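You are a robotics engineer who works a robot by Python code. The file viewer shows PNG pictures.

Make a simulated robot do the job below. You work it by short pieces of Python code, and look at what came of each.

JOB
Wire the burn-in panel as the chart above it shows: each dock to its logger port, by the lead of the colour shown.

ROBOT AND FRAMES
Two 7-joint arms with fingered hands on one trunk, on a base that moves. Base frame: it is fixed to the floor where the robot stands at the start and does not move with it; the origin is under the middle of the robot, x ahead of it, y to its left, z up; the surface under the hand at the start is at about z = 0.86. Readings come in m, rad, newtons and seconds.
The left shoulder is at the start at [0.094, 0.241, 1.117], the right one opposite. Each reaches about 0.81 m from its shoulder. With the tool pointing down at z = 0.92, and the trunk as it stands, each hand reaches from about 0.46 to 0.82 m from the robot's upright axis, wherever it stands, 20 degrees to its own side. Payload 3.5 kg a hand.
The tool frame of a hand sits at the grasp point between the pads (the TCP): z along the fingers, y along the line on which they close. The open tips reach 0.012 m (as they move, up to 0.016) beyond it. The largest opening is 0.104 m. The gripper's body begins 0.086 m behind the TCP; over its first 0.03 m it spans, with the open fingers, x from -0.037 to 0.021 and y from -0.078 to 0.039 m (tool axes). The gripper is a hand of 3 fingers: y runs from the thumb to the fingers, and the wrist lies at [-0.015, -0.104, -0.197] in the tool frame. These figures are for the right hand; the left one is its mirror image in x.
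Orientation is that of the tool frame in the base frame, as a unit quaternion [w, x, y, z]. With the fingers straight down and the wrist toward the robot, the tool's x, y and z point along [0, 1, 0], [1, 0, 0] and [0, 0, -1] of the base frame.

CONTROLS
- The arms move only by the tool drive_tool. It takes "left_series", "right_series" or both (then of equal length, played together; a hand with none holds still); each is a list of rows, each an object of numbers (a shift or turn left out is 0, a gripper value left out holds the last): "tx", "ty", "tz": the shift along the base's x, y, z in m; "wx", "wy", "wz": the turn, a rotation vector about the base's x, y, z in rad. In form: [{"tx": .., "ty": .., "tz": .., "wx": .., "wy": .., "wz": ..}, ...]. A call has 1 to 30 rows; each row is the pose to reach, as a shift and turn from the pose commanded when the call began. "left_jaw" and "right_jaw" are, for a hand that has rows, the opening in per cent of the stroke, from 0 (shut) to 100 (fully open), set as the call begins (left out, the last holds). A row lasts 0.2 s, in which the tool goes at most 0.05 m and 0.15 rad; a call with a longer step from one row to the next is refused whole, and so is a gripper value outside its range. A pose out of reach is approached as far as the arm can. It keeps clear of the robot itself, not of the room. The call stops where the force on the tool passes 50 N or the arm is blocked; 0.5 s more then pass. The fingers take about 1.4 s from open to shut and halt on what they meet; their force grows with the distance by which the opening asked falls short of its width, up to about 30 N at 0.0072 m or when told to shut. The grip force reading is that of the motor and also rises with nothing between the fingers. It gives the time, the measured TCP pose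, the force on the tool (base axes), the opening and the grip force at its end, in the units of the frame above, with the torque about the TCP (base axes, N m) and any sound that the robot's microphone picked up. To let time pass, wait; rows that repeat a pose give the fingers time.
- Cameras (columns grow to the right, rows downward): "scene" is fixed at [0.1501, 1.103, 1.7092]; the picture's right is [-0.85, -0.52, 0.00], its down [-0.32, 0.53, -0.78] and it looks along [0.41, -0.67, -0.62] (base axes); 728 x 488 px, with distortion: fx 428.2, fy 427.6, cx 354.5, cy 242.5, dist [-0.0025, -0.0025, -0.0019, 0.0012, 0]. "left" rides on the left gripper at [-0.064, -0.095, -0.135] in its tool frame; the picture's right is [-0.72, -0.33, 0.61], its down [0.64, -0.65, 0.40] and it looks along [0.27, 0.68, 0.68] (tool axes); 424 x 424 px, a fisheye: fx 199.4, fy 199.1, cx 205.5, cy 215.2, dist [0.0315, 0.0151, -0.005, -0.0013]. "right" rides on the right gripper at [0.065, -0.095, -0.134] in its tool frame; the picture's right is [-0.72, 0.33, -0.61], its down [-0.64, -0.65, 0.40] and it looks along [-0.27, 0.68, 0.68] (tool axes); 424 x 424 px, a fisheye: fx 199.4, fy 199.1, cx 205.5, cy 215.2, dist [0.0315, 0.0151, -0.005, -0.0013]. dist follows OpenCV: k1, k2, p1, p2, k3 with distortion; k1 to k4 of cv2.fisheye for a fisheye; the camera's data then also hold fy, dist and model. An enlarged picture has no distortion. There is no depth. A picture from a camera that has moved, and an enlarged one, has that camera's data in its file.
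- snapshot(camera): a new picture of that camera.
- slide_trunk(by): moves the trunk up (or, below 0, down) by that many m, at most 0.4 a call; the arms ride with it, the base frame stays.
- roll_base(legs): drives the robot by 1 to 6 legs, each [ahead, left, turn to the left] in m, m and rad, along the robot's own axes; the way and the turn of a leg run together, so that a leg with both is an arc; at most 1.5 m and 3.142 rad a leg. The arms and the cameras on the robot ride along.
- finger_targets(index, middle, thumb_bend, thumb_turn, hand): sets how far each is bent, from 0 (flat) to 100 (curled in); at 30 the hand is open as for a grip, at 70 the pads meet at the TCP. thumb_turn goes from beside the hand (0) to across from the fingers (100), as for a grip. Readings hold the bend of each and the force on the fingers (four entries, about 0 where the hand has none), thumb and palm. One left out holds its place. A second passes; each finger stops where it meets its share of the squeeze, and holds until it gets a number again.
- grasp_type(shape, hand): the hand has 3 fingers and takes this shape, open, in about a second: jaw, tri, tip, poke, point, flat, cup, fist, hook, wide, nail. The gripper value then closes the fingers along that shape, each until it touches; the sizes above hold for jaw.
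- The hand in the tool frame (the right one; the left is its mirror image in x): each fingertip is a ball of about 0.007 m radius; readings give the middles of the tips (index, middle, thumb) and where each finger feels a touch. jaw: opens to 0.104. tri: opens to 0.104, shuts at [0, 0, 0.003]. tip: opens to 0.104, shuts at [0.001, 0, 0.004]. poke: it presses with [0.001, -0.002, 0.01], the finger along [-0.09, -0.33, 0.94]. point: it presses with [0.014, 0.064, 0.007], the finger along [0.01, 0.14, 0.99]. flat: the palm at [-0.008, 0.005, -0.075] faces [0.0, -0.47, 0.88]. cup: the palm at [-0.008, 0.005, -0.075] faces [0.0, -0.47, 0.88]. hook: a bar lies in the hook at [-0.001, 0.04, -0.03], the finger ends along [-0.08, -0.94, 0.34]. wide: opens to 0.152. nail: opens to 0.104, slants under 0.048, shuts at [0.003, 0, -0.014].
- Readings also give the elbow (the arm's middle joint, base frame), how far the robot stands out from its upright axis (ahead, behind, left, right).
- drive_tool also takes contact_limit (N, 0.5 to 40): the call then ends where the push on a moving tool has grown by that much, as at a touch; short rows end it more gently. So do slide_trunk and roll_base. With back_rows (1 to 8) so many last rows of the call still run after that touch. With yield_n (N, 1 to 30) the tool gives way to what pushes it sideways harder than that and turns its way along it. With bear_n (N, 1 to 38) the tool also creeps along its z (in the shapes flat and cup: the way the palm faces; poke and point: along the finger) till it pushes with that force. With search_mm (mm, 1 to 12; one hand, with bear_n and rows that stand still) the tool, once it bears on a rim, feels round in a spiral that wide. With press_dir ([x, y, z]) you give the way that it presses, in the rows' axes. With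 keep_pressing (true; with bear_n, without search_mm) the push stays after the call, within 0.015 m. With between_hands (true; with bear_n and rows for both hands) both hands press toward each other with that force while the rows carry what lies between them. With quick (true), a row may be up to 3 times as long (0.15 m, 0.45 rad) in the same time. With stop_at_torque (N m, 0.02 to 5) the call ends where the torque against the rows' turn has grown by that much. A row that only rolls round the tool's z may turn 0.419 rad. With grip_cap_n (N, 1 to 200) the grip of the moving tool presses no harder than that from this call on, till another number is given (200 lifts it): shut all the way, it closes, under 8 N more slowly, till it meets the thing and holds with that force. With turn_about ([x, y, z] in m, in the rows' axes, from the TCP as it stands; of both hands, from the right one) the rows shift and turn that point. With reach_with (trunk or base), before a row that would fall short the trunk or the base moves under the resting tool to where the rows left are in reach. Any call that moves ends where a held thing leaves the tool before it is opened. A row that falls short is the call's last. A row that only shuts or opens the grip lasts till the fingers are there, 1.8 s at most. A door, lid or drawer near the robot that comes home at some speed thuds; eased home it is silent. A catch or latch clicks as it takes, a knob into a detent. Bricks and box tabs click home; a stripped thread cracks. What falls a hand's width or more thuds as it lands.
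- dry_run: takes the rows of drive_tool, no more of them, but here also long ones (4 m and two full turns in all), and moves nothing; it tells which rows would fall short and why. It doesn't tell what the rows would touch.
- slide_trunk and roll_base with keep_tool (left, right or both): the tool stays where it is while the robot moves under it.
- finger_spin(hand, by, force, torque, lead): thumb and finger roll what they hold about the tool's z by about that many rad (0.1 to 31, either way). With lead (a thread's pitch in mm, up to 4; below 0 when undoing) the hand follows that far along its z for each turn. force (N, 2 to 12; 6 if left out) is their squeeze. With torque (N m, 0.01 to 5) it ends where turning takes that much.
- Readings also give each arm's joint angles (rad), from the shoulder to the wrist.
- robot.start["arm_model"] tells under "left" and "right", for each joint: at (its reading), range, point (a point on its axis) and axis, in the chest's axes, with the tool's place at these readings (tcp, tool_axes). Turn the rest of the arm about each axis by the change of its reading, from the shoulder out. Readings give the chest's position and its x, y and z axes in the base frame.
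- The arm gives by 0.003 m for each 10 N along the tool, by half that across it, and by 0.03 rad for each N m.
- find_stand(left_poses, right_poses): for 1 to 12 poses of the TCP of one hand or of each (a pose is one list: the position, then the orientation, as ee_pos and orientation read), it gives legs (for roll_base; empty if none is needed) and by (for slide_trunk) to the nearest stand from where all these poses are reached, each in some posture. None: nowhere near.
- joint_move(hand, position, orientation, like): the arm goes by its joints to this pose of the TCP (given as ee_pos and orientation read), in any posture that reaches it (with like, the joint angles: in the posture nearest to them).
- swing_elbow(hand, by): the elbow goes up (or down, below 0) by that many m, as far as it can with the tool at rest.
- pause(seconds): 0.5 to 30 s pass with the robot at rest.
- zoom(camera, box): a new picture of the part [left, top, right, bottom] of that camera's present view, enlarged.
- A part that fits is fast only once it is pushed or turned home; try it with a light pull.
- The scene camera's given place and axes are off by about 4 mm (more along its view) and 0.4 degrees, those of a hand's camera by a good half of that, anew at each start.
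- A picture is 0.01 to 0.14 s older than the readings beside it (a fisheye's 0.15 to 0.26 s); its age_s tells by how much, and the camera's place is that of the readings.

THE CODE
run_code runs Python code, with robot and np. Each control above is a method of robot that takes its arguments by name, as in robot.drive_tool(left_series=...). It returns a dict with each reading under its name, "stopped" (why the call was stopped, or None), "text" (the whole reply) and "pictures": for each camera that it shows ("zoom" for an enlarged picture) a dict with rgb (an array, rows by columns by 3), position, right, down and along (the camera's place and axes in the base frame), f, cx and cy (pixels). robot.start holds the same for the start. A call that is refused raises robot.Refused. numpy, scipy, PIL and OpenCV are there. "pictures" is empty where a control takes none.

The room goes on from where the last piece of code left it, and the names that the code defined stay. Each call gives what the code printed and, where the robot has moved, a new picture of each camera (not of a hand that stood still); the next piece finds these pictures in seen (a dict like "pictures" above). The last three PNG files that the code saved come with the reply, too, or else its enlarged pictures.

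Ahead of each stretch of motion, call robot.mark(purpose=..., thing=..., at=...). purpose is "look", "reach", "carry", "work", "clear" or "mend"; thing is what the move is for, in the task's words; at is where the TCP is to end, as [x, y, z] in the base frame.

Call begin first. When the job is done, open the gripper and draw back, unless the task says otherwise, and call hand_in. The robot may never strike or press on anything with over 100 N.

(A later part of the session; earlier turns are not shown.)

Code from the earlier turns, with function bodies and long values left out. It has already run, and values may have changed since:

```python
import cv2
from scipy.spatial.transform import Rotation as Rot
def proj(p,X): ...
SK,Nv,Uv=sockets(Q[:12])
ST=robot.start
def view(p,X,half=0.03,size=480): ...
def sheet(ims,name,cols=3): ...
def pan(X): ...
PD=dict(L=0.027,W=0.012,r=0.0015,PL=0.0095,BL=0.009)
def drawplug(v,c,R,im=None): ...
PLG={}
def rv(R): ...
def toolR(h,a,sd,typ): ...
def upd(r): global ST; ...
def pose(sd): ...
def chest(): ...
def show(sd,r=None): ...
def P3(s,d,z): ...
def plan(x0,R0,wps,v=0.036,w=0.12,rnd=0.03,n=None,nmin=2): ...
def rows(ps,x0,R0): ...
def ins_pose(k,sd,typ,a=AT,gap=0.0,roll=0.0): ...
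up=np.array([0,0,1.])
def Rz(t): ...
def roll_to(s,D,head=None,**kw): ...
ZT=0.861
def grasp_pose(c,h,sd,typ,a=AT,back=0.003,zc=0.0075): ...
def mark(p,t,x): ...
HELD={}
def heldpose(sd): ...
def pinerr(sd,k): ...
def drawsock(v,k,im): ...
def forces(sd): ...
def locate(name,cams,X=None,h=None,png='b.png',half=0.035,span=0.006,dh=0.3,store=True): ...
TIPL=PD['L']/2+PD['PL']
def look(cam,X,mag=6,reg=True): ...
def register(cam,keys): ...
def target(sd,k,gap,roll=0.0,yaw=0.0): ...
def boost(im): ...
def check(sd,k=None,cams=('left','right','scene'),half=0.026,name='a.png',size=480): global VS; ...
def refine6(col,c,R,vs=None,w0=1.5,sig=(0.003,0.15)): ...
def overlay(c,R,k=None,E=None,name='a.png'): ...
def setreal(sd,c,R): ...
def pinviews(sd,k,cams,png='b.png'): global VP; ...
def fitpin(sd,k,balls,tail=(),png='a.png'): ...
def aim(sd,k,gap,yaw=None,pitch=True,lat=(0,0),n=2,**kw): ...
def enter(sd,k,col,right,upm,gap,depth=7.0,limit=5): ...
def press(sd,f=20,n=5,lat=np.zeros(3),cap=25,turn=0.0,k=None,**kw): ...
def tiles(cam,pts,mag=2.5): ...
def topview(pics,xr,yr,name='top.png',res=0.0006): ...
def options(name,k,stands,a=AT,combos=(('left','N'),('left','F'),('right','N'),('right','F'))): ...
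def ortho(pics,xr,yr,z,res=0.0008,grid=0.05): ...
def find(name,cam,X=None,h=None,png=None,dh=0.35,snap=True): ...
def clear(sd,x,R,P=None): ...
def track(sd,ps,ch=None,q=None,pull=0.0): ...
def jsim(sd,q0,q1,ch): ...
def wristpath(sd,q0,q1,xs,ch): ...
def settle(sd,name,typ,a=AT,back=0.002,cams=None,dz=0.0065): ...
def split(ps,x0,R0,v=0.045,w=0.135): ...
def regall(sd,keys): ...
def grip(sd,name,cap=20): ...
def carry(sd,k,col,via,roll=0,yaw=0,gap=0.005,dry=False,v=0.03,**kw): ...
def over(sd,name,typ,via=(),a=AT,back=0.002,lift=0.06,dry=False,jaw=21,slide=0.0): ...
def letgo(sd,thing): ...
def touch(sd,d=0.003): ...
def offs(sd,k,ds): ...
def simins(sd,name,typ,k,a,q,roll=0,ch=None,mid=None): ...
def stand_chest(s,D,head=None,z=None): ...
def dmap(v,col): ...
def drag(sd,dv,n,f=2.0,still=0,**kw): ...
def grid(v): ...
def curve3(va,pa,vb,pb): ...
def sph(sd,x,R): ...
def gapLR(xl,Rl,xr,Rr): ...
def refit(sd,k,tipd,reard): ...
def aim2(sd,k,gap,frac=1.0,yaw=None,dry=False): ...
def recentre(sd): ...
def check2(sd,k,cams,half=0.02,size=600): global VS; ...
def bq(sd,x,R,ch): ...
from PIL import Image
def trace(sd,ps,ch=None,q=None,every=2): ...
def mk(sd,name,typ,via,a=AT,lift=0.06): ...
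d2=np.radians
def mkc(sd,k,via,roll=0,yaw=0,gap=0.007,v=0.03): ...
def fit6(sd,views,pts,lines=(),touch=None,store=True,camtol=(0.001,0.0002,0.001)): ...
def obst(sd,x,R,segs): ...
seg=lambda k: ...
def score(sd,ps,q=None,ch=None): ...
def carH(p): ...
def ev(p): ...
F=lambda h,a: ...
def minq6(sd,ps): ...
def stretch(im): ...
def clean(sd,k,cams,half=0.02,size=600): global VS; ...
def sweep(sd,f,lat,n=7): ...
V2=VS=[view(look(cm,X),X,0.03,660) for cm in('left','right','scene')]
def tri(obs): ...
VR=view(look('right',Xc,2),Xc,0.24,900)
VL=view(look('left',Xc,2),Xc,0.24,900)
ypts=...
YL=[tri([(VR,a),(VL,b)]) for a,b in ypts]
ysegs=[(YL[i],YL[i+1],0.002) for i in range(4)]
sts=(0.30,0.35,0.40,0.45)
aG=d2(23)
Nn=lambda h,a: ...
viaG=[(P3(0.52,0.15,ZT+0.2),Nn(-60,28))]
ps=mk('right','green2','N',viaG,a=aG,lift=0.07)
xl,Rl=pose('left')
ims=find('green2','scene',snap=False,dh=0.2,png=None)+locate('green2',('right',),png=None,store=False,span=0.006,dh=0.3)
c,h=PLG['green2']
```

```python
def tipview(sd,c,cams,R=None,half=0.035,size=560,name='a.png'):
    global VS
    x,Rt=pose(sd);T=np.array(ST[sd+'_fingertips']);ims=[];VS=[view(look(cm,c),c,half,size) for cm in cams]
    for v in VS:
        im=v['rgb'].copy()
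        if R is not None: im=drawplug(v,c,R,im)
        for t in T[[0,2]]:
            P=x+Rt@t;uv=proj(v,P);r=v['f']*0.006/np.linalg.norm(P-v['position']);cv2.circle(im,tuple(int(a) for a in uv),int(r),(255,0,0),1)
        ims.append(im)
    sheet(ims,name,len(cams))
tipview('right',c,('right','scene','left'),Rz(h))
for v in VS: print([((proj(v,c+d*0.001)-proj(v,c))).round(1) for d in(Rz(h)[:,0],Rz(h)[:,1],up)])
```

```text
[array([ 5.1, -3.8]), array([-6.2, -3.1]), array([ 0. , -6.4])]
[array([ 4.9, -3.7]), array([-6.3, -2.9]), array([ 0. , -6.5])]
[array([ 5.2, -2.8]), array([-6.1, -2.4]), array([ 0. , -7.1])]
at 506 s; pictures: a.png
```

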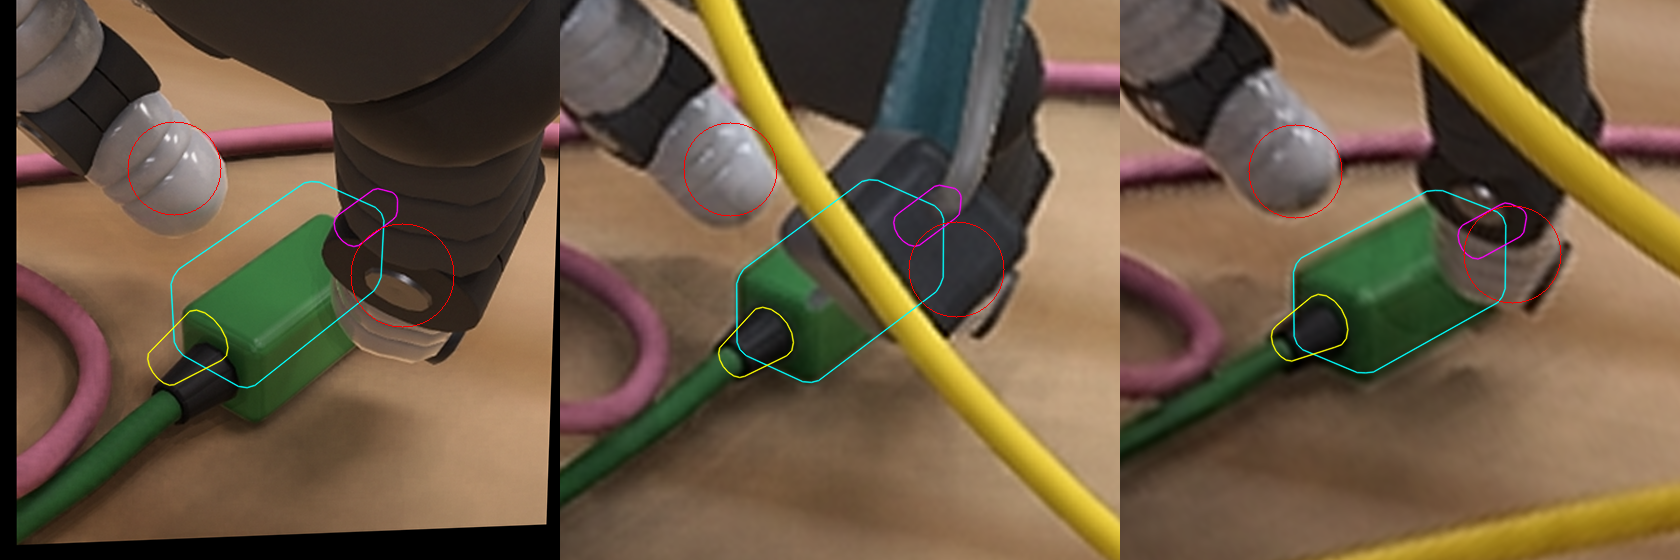

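```python
settle('right','green2','N',a=aG,dz=0.0045,cams=('right','scene','left'))
```

```text
right t 506.8 stop: stopped in row 3 (right hand): the force on the tool changed by as much as was asked; the commanded pose now lies on the row's line, as far along as the tool got | tcp [0.7555 0.0937 0.8728] pan [ 0.4663  0.1179 -0.0283] F [0.6, -0.3, -0.5] w 0.022 grip 0.0 
   q [0.846, 0.023, -1.035, 1.075, -0.087, -1.576, 1.019] elbow [0.4953, -0.0592, 1.0905]
   tips z [0.8693 0.8698]
at 507 s; pictures: scene, right, a.png
```

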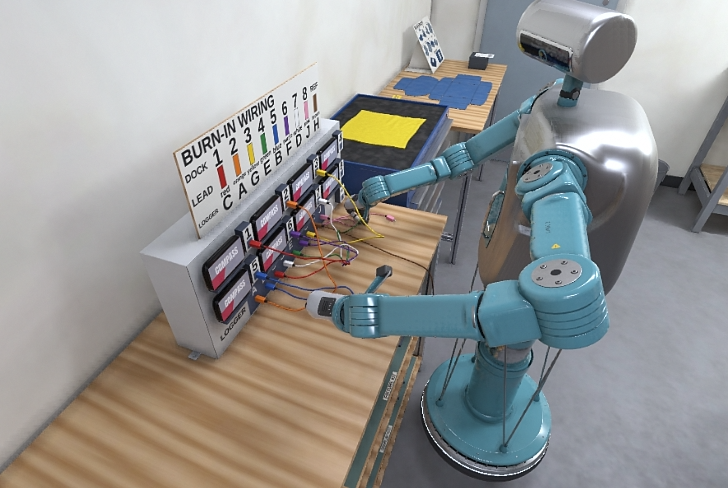

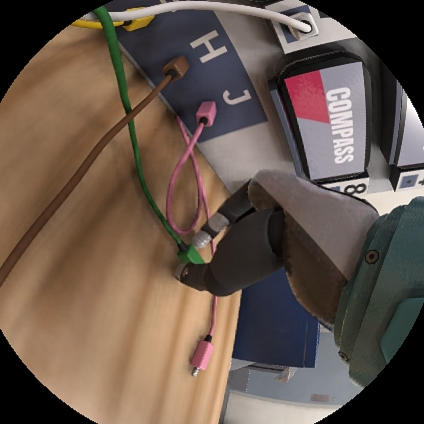

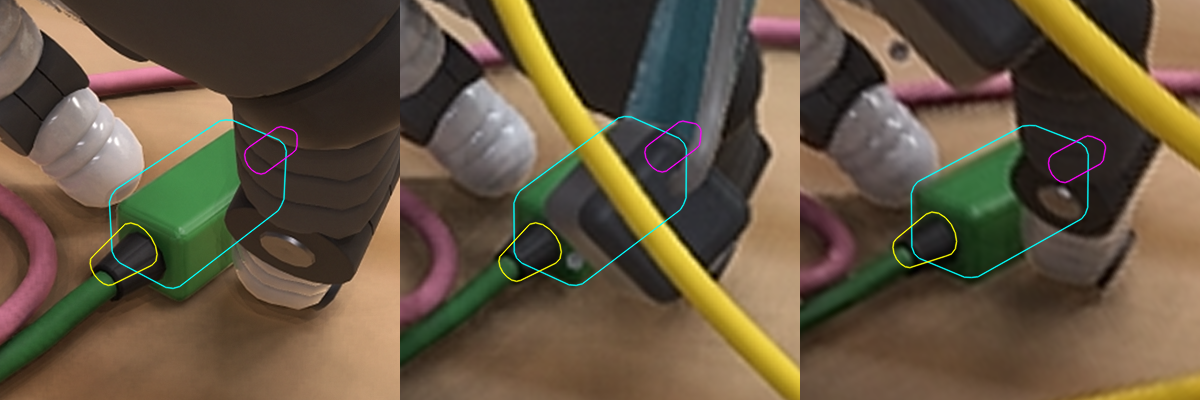

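```python
ok=grip('right','green2')
if ok:
    x,R=pose('right');xi,Ri=target('right','4',0.007,0,0.0);w=rv(Ri@R.T);Rf=lambda f:Rot.from_rotvec(w*f).as_matrix()@R
    W=[(x+up*0.015-Nv*0.008,R),(P3(0.475,0.16,ZT+0.06),Rf(0.1)),(P3(0.52,0.135,ZT+0.19),Rf(0.6))]
    ps=split(plan(x,R,W,v=0.025,rnd=0.03),x,R,w=0.148);print(len(ps),minq6('right',ps),min(min(o[0] for o in obst('right',a,b_,ysegs)) for a,b_ in ps))
    mark('carry','green lead to dock 4',target('right','4',-PD['PL'],0,0)[0])
    upd(robot.drive_tool(right_series=rows(ps,x,R)));show('right');forces('right');recentre('right')
    z=robot.zoom(camera='scene',box=[270,140,450,320])['pictures']['zoom'];Image.fromarray(z['rgb']).save('b.png')
    check('right',cams=('right','scene'))
```

```text
right t 507.9 stop: None | tcp [0.7555 0.0933 0.872 ] pan [ 0.4667  0.118  -0.0291] F [-0.4, 0.2, 0.3] w 0.0111 grip 20.0 
   q [0.845, 0.024, -1.035, 1.077, -0.087, -1.576, 1.019] elbow [0.4953, -0.0592, 1.0905]
   fingers [16.0, 0.0, 0.1, 0.0, 15.9, 0.0] [[0.0013, 0.0103, 0.0033], [-0.0087, -0.0035, -0.0491], [-0.0005, -0.0121, 0.0012]]
held at [-0.0009 -0.0009  0.0058]
   square grip
13 (np.float64(1.3), np.float64(0.19), np.float64(0.28), array([ 0.96,  0.7 , -0.9 ,  1.95,  0.71, -1.3 ,  0.03])) 0.024
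right t 511.0 stop: None | tcp [0.7483 0.0362 1.0534] pan [0.5217 0.1351 0.1523] F [0.4, 1.3, -1.1] w 0.0097 grip 19.9 
   q [0.951, 0.695, -0.881, 1.95, 0.712, -1.307, 0.014] elbow [0.5102, -0.2533, 1.1547]
   force right -1.2 out -0.6 up -1.1 [18.7, 0.0, 0.0, 0.1, 18.0, 0.0] [0.0013, 0.0103, 0.0033] [0.0015, -0.0108, 0.0017]
at 514 s; pictures: scene, right, b.png, a.png
```

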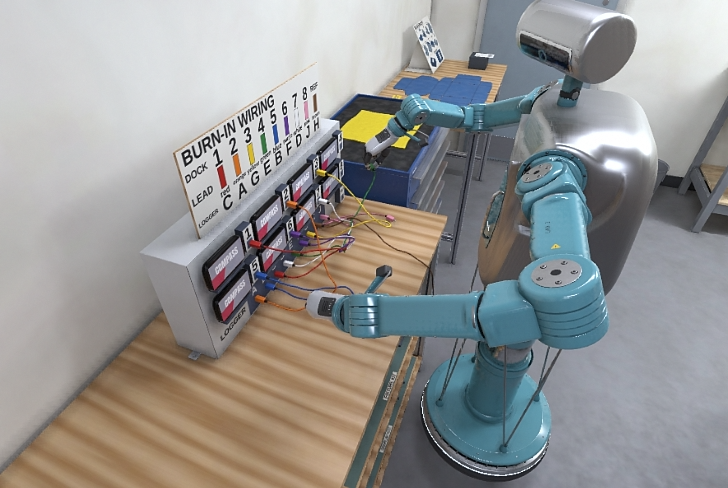

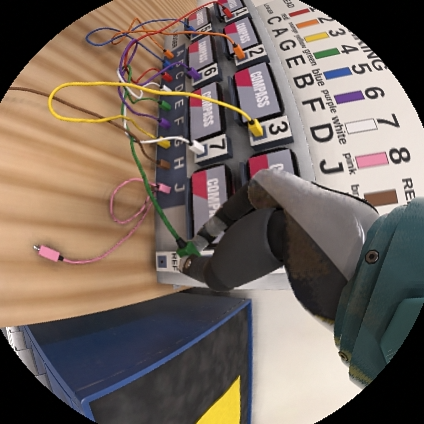

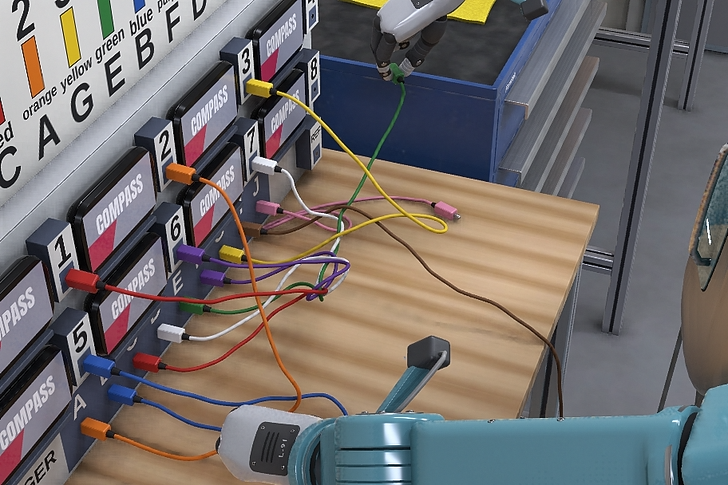

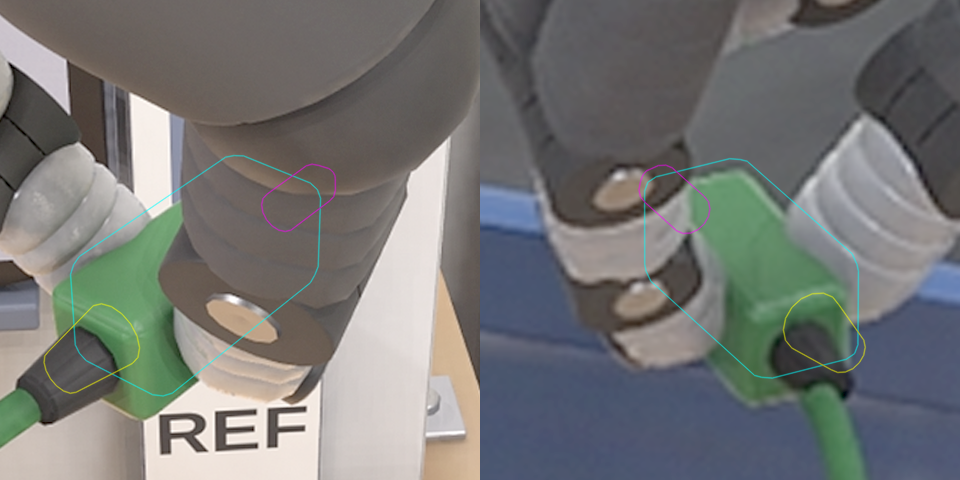

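```python
Xc=P3(0.29,0.13,ZT+0.08);VR=view(look('right',Xc,3),Xc,0.13,900);VL=view(look('left',Xc,3),Xc,0.13,900);VSc=view(look('scene',Xc,4),Xc,0.13,900)
sheet([VR['rgb'],VL['rgb']],'a.png',2);sheet([VSc['rgb']],'b.png',1)
```

```text
at 523 s; pictures: a.png, b.png
```

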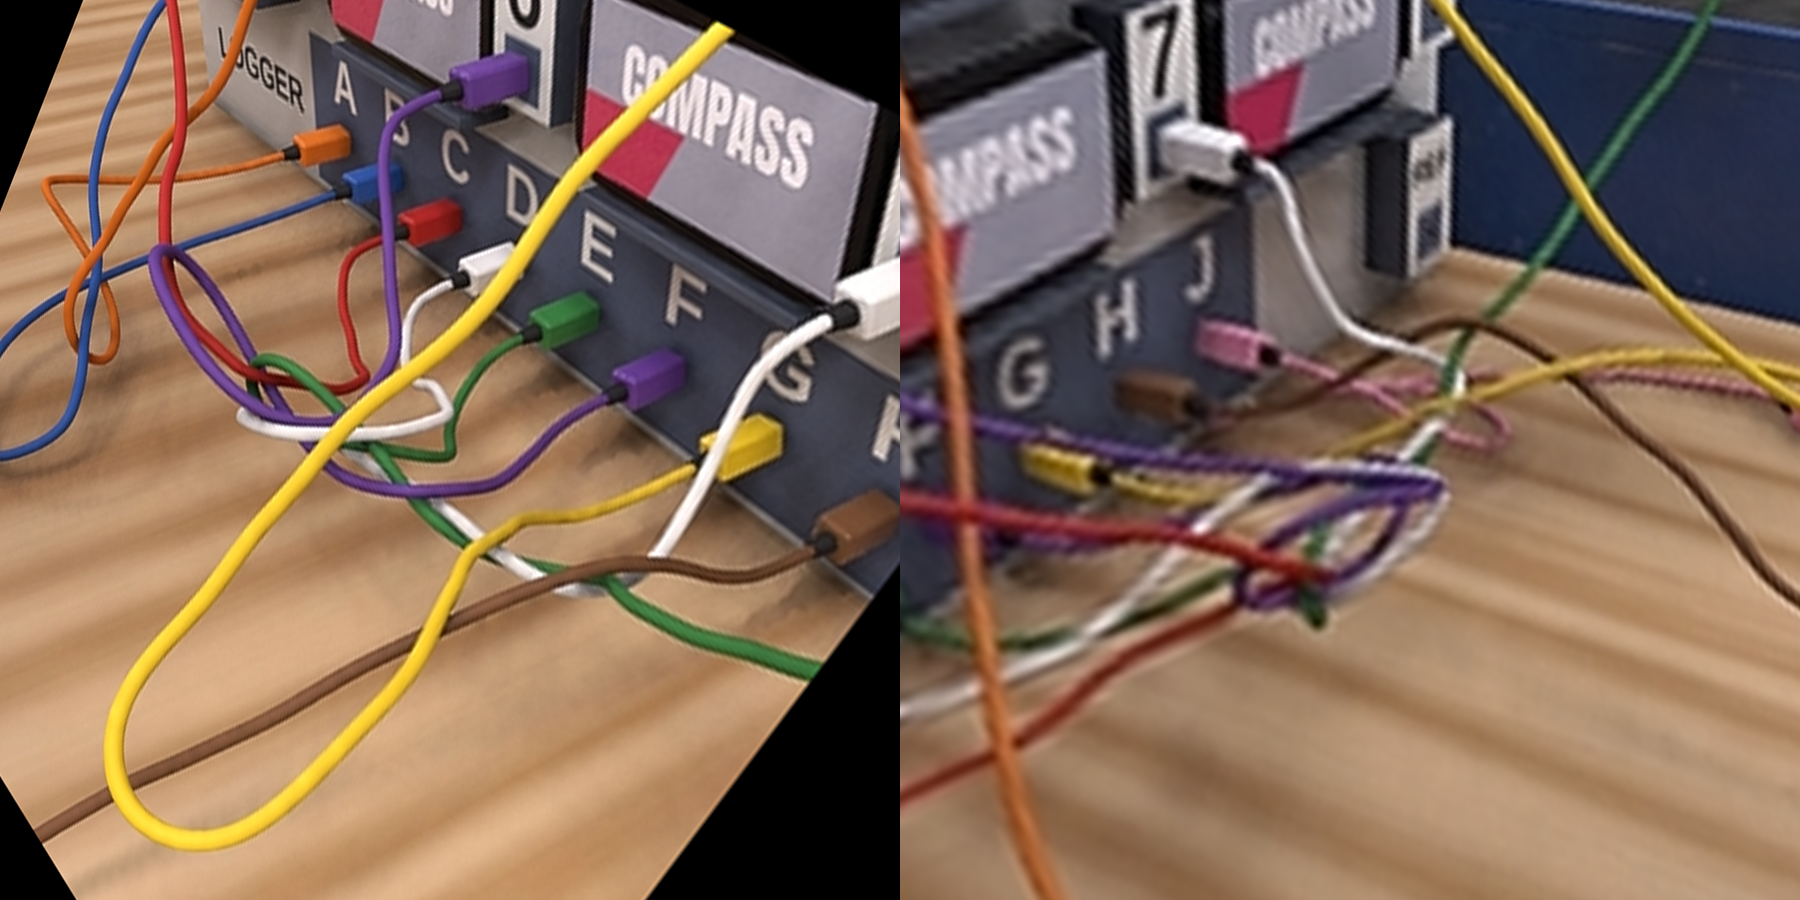

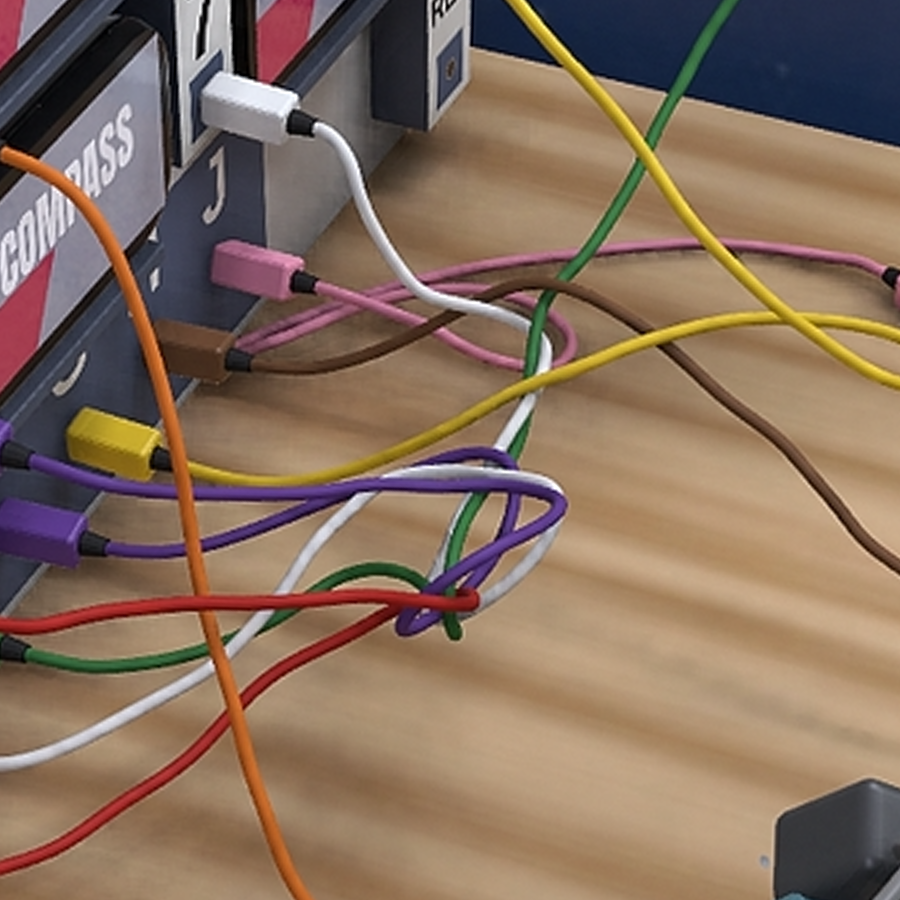

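```python
x,R=pose('right');xi,Ri=target('right','4',0.008,0,0.03);w=rv(Ri@R.T)
W=[(xi-Nv*0.03+Uv*0.014+up*0.008,Ri),(xi,Ri)]
ps=split(plan(x,R,W,v=0.02,rnd=0.012),x,R,w=0.148)+[(xi,Ri)];print(len(ps),minq6('right',ps));track('right',ps)
upd(robot.drive_tool(right_series=rows(ps,x,R),contact_limit=5));show('right');forces('right');recentre('right')
z=robot.zoom(camera='scene',box=[270,120,450,300])['pictures']['zoom'];Image.fromarray(z['rgb']).save('b.png')
register('right','8R');register('left','48R')
check('right','4',cams=('right','scene','left'),size=560)
```

```text
12 (np.float64(1.17), np.float64(0.18), np.float64(0.58), array([ 1.24,  0.58, -0.84,  1.23,  1.53, -1.31, -1.28]))
  track: err 0.0000 margin 0.58 (end 0.70) elbow z 1.158 panel 0.021 bench 0.204 [ 1.24  0.58 -0.84  1.23  1.53 -1.31 -1.28]
right t 532.3 stop: None | tcp [0.8267 0.039  1.0995] pan [0.5327 0.0574 0.1984] F [-1.1, 1.4, -0.9] w 0.0093 grip 20.2 
   q [1.225, 0.56, -0.813, 1.227, 1.497, -1.319, -1.278] elbow [0.557, -0.2109, 1.2064]
   force right -1.6 out 0.8 up -0.9 [19.4, 0.0, 0.0, 0.0, 18.2, 0.1] [0.0013, 0.0103, 0.0033] [0.0008, -0.0112, 0.003]
  register right ['8', 'R'] shift mm [-0.2  1.9  0.2] turn mrad [ 1.  -1.2  0.6] worst 0.2
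  register left ['R'] shift mm [-0.  -0.2  0.4] turn mrad [-1.3 -0.8 -0.4] worst 0.0
   pin tip: right -2.7, gap 8.7, up -1.5 mm; axis right -1.6 up 0.1 deg
at 542 s; pictures: scene, right, b.png, a.png
```

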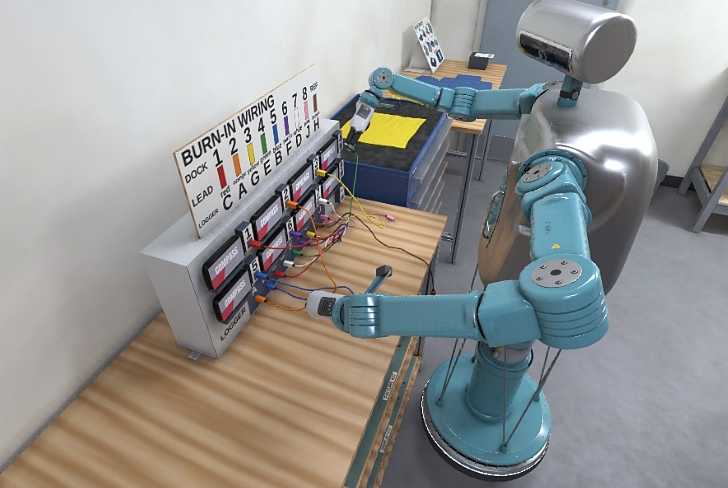

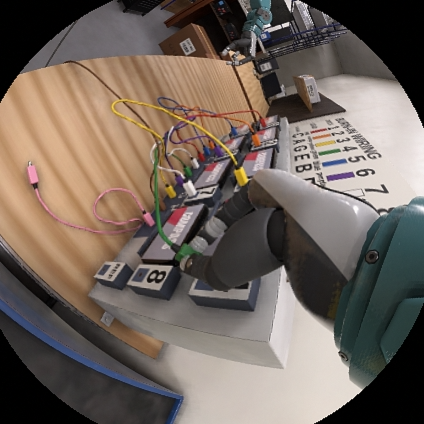

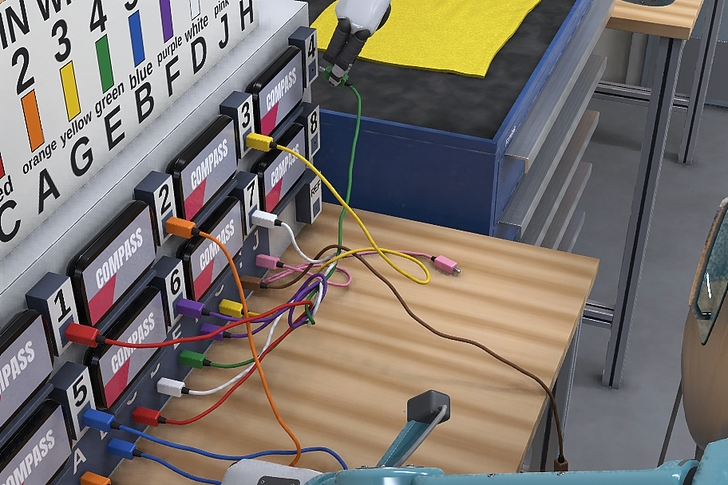

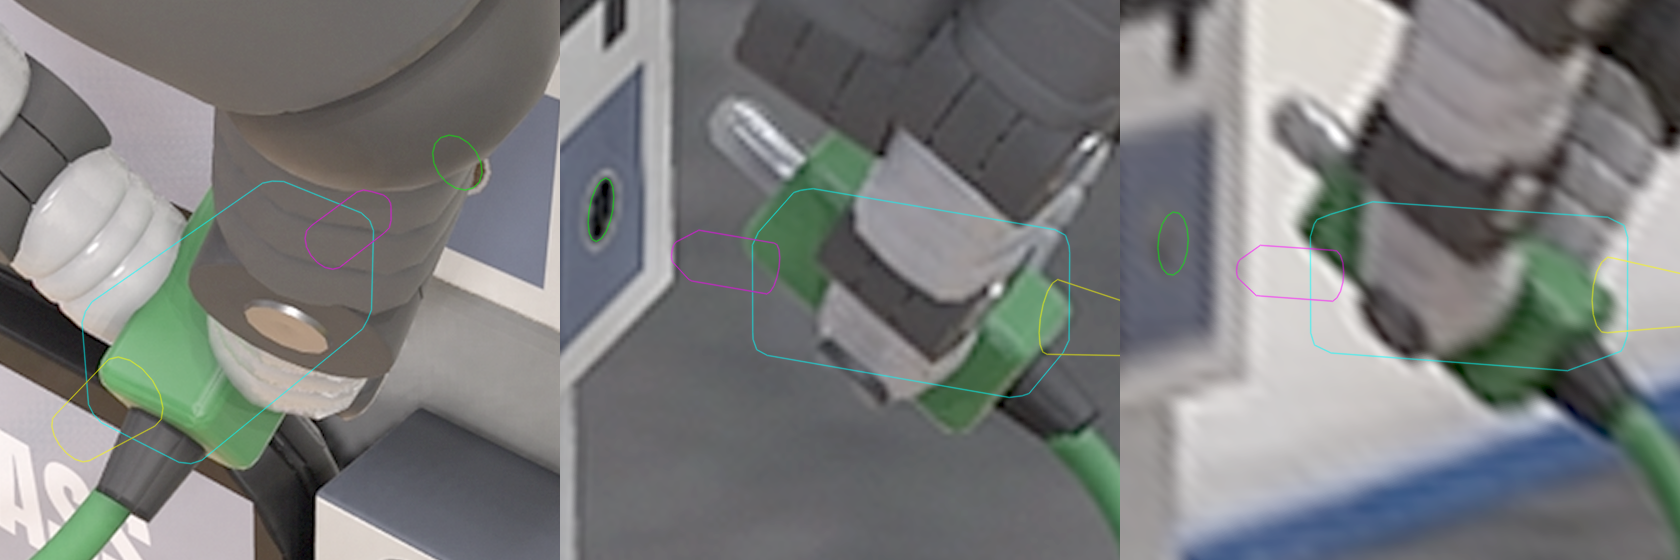

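```python
t0=ST['t'];c,R=heldpose('right');X=c
V2=VS=[view(look(cm,X),X,0.032,660) for cm in('right','scene')]
sheet([stretch(v['rgb']) for v in V2],'a.png',2)
for a in(15,23,35):
    for roll in(0,-0.3,-0.6,-0.8,-1.0,-1.2):
        xi,Ri=ins_pose('4','right','N',d2(a),roll=roll);print(a,roll,bq('right',xi,Ri,chest()),np.round(clear('right',xi,Ri),3),obst('right',xi,Ri,[seg('3')]))
```

```text
15 0 0.53 [ 1.48  0.5  -1.19  0.91 -1.33  1.28  1.8 ] [-0.     0.247] [(0.124, 2)]
15 -0.3 0.54 [ 1.57  0.41 -1.32  0.93 -1.54  1.35  1.94] [-0.     0.234] [(0.112, 4)]
15 -0.6 0.49 [ 1.63  0.27 -1.45  0.87 -1.72  1.45  2.02] [-0.     0.221] [(0.095, 4)]
15 -0.8 0.40 [ 1.65  0.16 -1.54  0.79 -1.82  1.52  2.03] [-0.     0.212] [(0.088, 4)]
15 -1.0 0.27 [ 1.64  0.02 -1.62  0.65 -1.92  1.57  2.01] [-0.     0.203] [(0.084, 4)]
15 -1.2 -0.00 [ 1.61 -0.17 -1.7   0.38 -2.04  1.59  1.92] [-0.     0.195] [(0.066, 7)]
23 0 0.76 [ 1.4   0.61 -1.14  1.14 -1.42  1.15  1.84] [0.004 0.246] [(0.124, 2)]
23 -0.3 0.75 [ 1.51  0.51 -1.27  1.16 -1.65  1.26  1.98] [0.004 0.233] [(0.112, 4)]
23 -0.6 0.63 [ 1.59  0.39 -1.42  1.12 -1.82  1.38  2.06] [0.004 0.22 ] [(0.097, 4)]
23 -0.8 0.55 [ 1.63  0.28 -1.52  1.06 -1.9   1.46  2.09] [0.004 0.211] [(0.09, 4)]
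23 -1.0 0.48 [ 1.64  0.17 -1.62  0.97 -1.98  1.53  2.09] [0.004 0.202] [(0.087, 4)]
23 -1.2 0.41 [ 1.64  0.04 -1.72  0.84 -2.06  1.59  2.06] [0.004 0.195] [(0.07, 7)]
35 0 0.77 [ 1.51  0.77 -1.45  1.39  1.8  -0.78 -1.3 ] [0.006 0.244] [(0.123, 2)]
35 -0.3 0.75 [ 1.45  0.65 -1.29  1.41  1.37 -1.08 -1.12] [0.006 0.231] [(0.113, 4)]
35 -0.6 0.72 [ 1.51  0.52 -1.36  1.39  1.16 -1.28 -1.06] [0.006 0.218] [(0.1, 4)]
35 -0.8 0.61 [ 1.55  0.42 -1.45  1.34 -2.08  1.39  2.1 ] [0.006 0.209] [(0.095, 4)]
35 -1.0 0.54 [ 1.6   0.32 -1.57  1.28 -2.13  1.47  2.1 ] [0.006 0.201] [(0.094, 4)]
35 -1.2 0.46 [ 1.63  0.22 -1.7   1.2  -2.17  1.54  2.09] [0.006 0.194] [(0.081, 7)]
at 542 s; pictures: a.png
```

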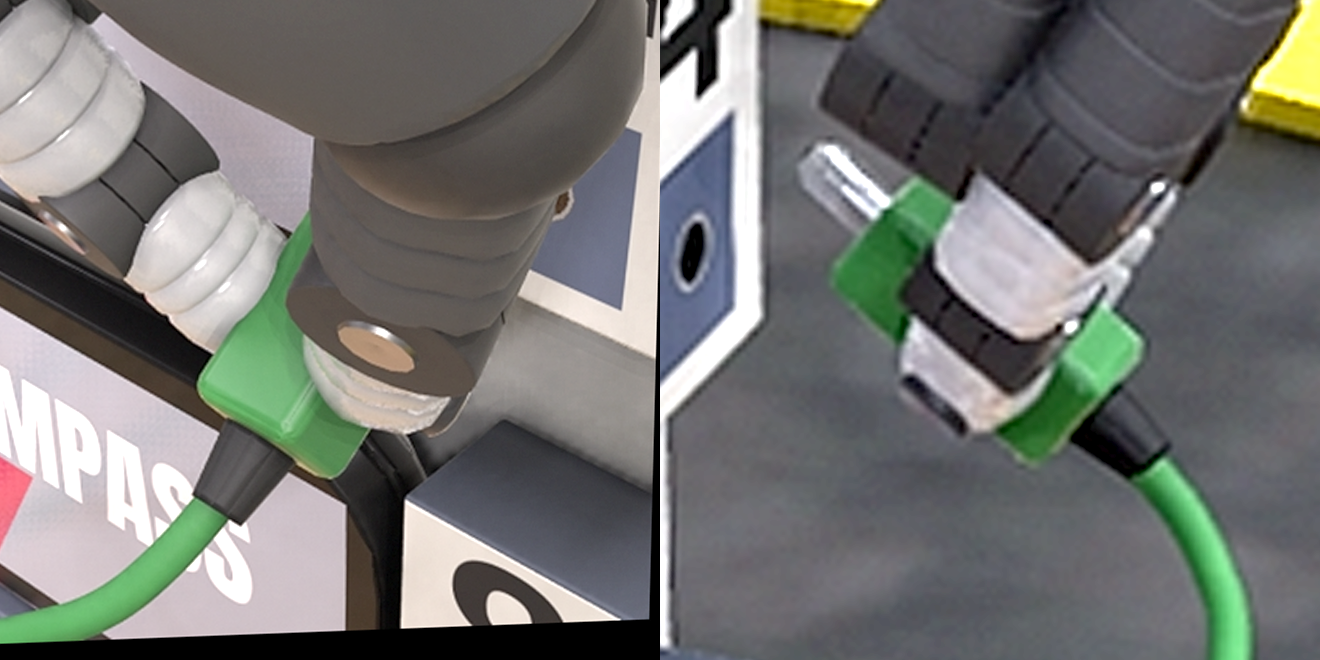

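```python
def rollabout(sd,ang,c=None,dv=np.zeros(3),step=0.12,extra=1,dry=False):
    x,R=pose(sd);c=heldpose(sd)[0] if c is None else c;n=int(np.ceil(abs(ang)/step));ps=[]
    for i in range(1,n+1):
        dR=Rot.from_rotvec(Nv*ang*i/n).as_matrix();ps.append((c+dv*i/n+dR@(x-c),dR@R))
    ps+=[ps[-1]]*extra;track(sd,ps)
    if dry: return
    upd(robot.drive_tool(**{sd+'_series':rows(ps,x,R)}));show(sd);forces(sd)
mark('mend','green plug swivelled by its cable: roll the hand into the pull',pose('right')[0])
rollabout('right',-0.88,dv=Uv*0.003)
c,R=heldpose('right');X=c
V2=VS=[view(look(cm,X),X,0.032,660) for cm in('right','scene','left')]
sheet([stretch(v['rgb']) for v in V2]+[drawsock(v,'4',drawplug(v,c,R,stretch(v['rgb']))) for v in V2],'a.png',3)
```

```text
track: err 0.0000 margin 0.35 (end 0.35) elbow z 1.216 panel 0.022 bench 0.207 [ 1.49  0.26 -1.29  1.14  0.99 -1.66 -1.08]
right t 543.9 stop: None | tcp [0.8268 0.0387 1.096 ] pan [0.533  0.0573 0.1949] F [-0.6, 0.3, -1.4] w 0.0089 grip 19.5 
   q [1.496, 0.264, -1.293, 1.129, 0.995, -1.648, -1.08] elbow [0.5839, -0.1131, 1.2603]
   force right -0.4 out 0.5 up -1.4 [17.0, 0.0, 0.0, 0.1, 15.7, 0.1] [0.0009, 0.0087, 0.003] [0.0014, -0.0107, 0.0021]
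at 546 s; pictures: scene, right, a.png
```

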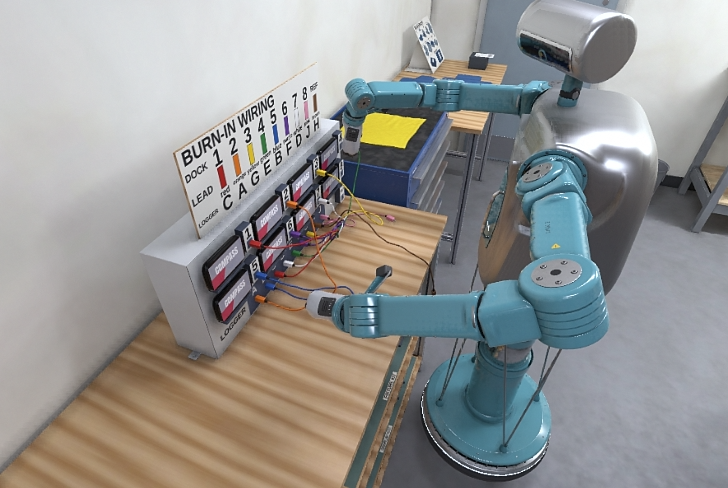

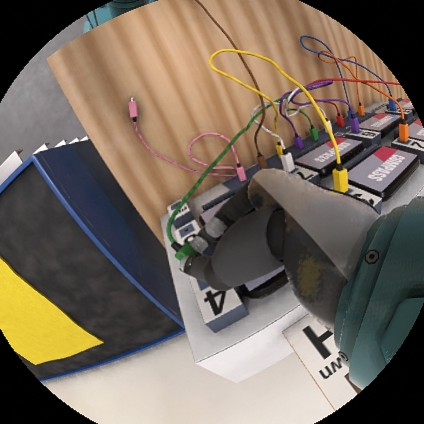

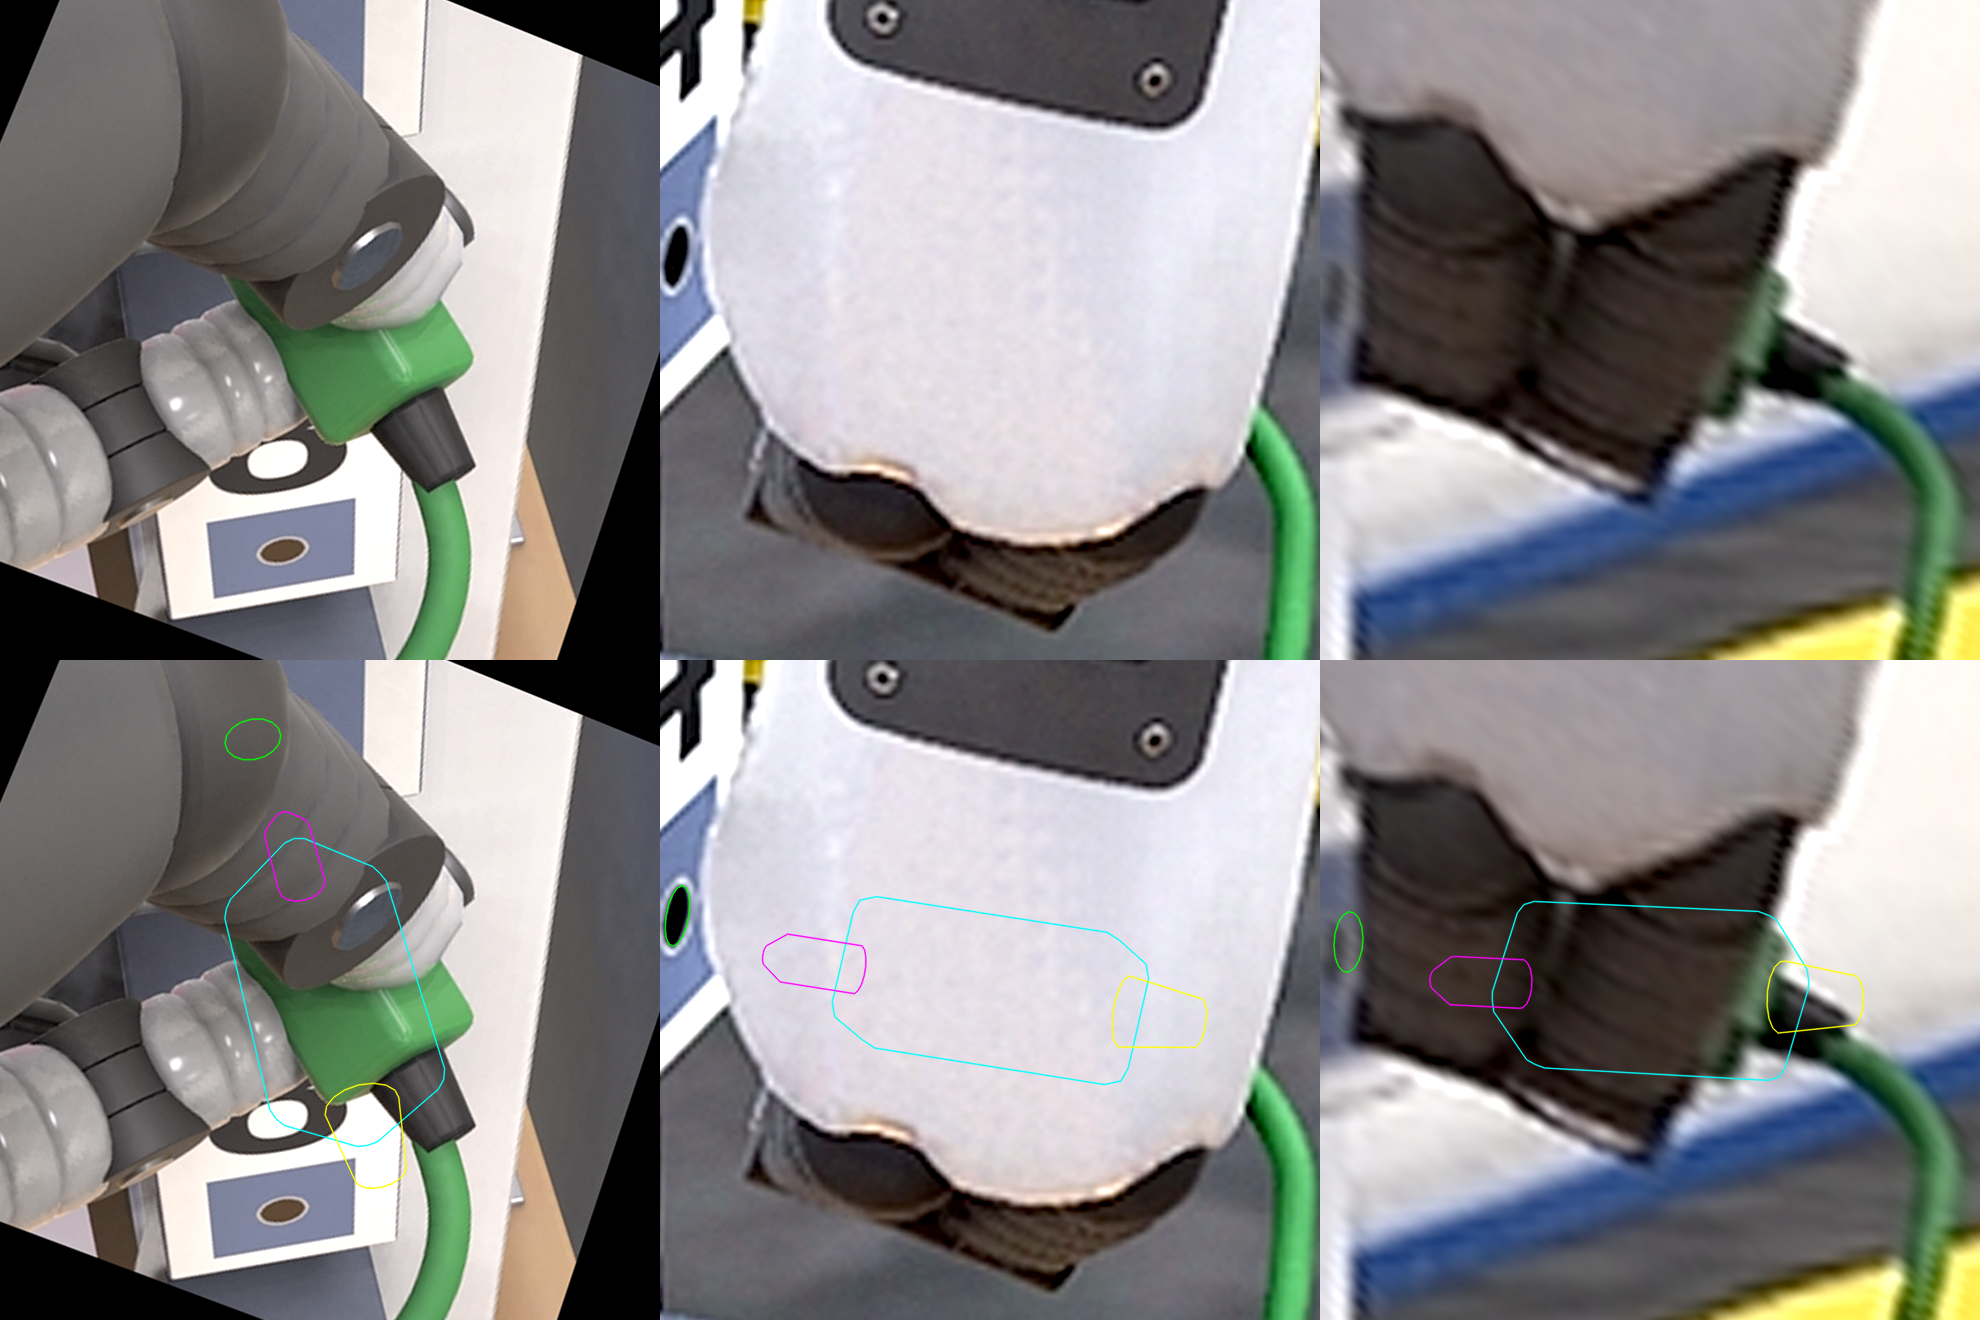

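```python
X=SK['3']-up*0.02;v=view(look('scene',X),X,0.05,800);im=v['rgb'].copy()
for k in '37':
    for dz in range(-30,61,5):
        for ds in(-16,16):
            uv=proj(v,SK[k]+Uv*ds/1000+up*dz/1000);cv2.circle(im,(int(uv[0]),int(uv[1])),2,(255,0,0) if dz%10 else (0,255,0),-1)
        cv2.putText(im,str(dz),(int(uv[0])+4,int(uv[1])+4),0,0.35,(255,255,0),1)
X=SK['4']-up*0.02;v2=view(look('scene',X),X,0.05,800);im2=v2['rgb'].copy()
for k in '48':
    for dz in range(-30,61,5):
        for ds in(-16,16):
            uv=proj(v2,SK[k]+Uv*ds/1000+up*dz/1000);cv2.circle(im2,(int(uv[0]),int(uv[1])),2,(255,0,0) if dz%10 else (0,255,0),-1)
        cv2.putText(im2,str(dz),(int(uv[0])+4,int(uv[1])+4),0,0.35,(255,255,0),1)
sheet([im,im2],'a.png',2)
```

```text
at 546 s; pictures: a.png
```

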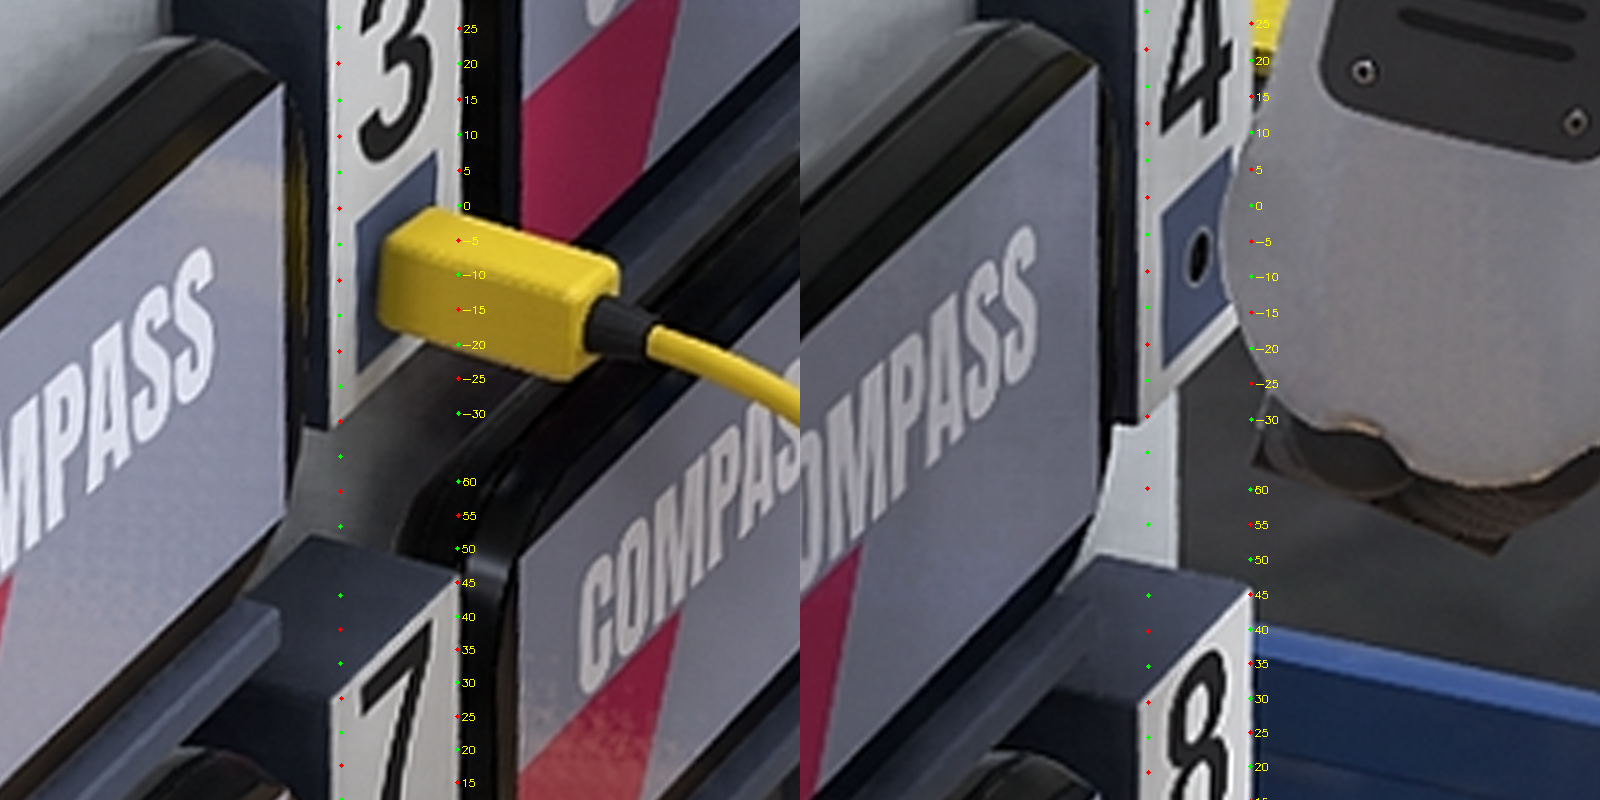

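```python
H_g0=HELD['right']
def pitchheld(sd,H,ang):
    T=np.array(ST[sd+'_fingertips']);m=(T[0]+T[2])/2;ct,Rp=H;dR=Rot.from_rotvec(-Rp[:,1]*ang).as_matrix()
    HELD[sd]=(m+dR@(ct-m),dR@Rp)
pitchheld('right',H_g0,d2(31))
x,R=pose('right');c,Rp=heldpose('right');dR=Rot.from_rotvec(Nv*0.88).as_matrix();tip=c+dR@Rp[:,0]*TIPL
want=SK['4']-up*0.0215-Nv*0.007+Uv*0.001
print((dR@Rp[:,0]).round(2),(want-tip).round(4))
mark('mend','green plug: lever its pin down under dock 4',x+(want-tip))
rollabout('right',0.88,dv=want-tip)
c,R=heldpose('right');X=c+R[:,0]*0.004
register('right','8R')
V2=VS=[view(look(cm,X),X,0.035,660) for cm in('right','scene','left')]
sheet([stretch(v['rgb']) for v in V2]+[drawsock(v,'4',drawplug(v,c,R,stretch(v['rgb']))) for v in V2],'a.png',3);pinerr('right','4')
```

```text
[0.84 0.17 0.52] [ 0.0045 -0.0002 -0.0318]
  track: err 0.0000 margin 0.41 (end 0.75) elbow z 1.196 panel 0.017 bench 0.206 [ 1.18  0.56 -0.84  1.2   1.5  -1.25 -1.33]
right t 547.9 stop: None | tcp [0.8324 0.0366 1.067 ] pan [0.536  0.0522 0.1659] F [-0.8, 0.8, 0.0] w 0.0088 grip 20.5 
   q [1.196, 0.562, -0.855, 1.187, 1.515, -1.251, -1.33] elbow [0.5521, -0.2118, 1.2]
   force right -0.9 out 0.6 up 0.0 [16.3, 0.0, 0.0, 0.0, 16.0, 0.0] [0.0009, 0.0087, 0.003] [0.0014, -0.0107, 0.0021]
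  register right ['8', 'R'] shift mm [0.3 2.5 1.2] turn mrad [ 1.9 -0.7  0.6] worst 0.1
   pin tip: right 0.7, gap 6.3, up -20.0 mm; axis right -1.4 up 29.6 deg
at 548 s; pictures: scene, right, a.png
```

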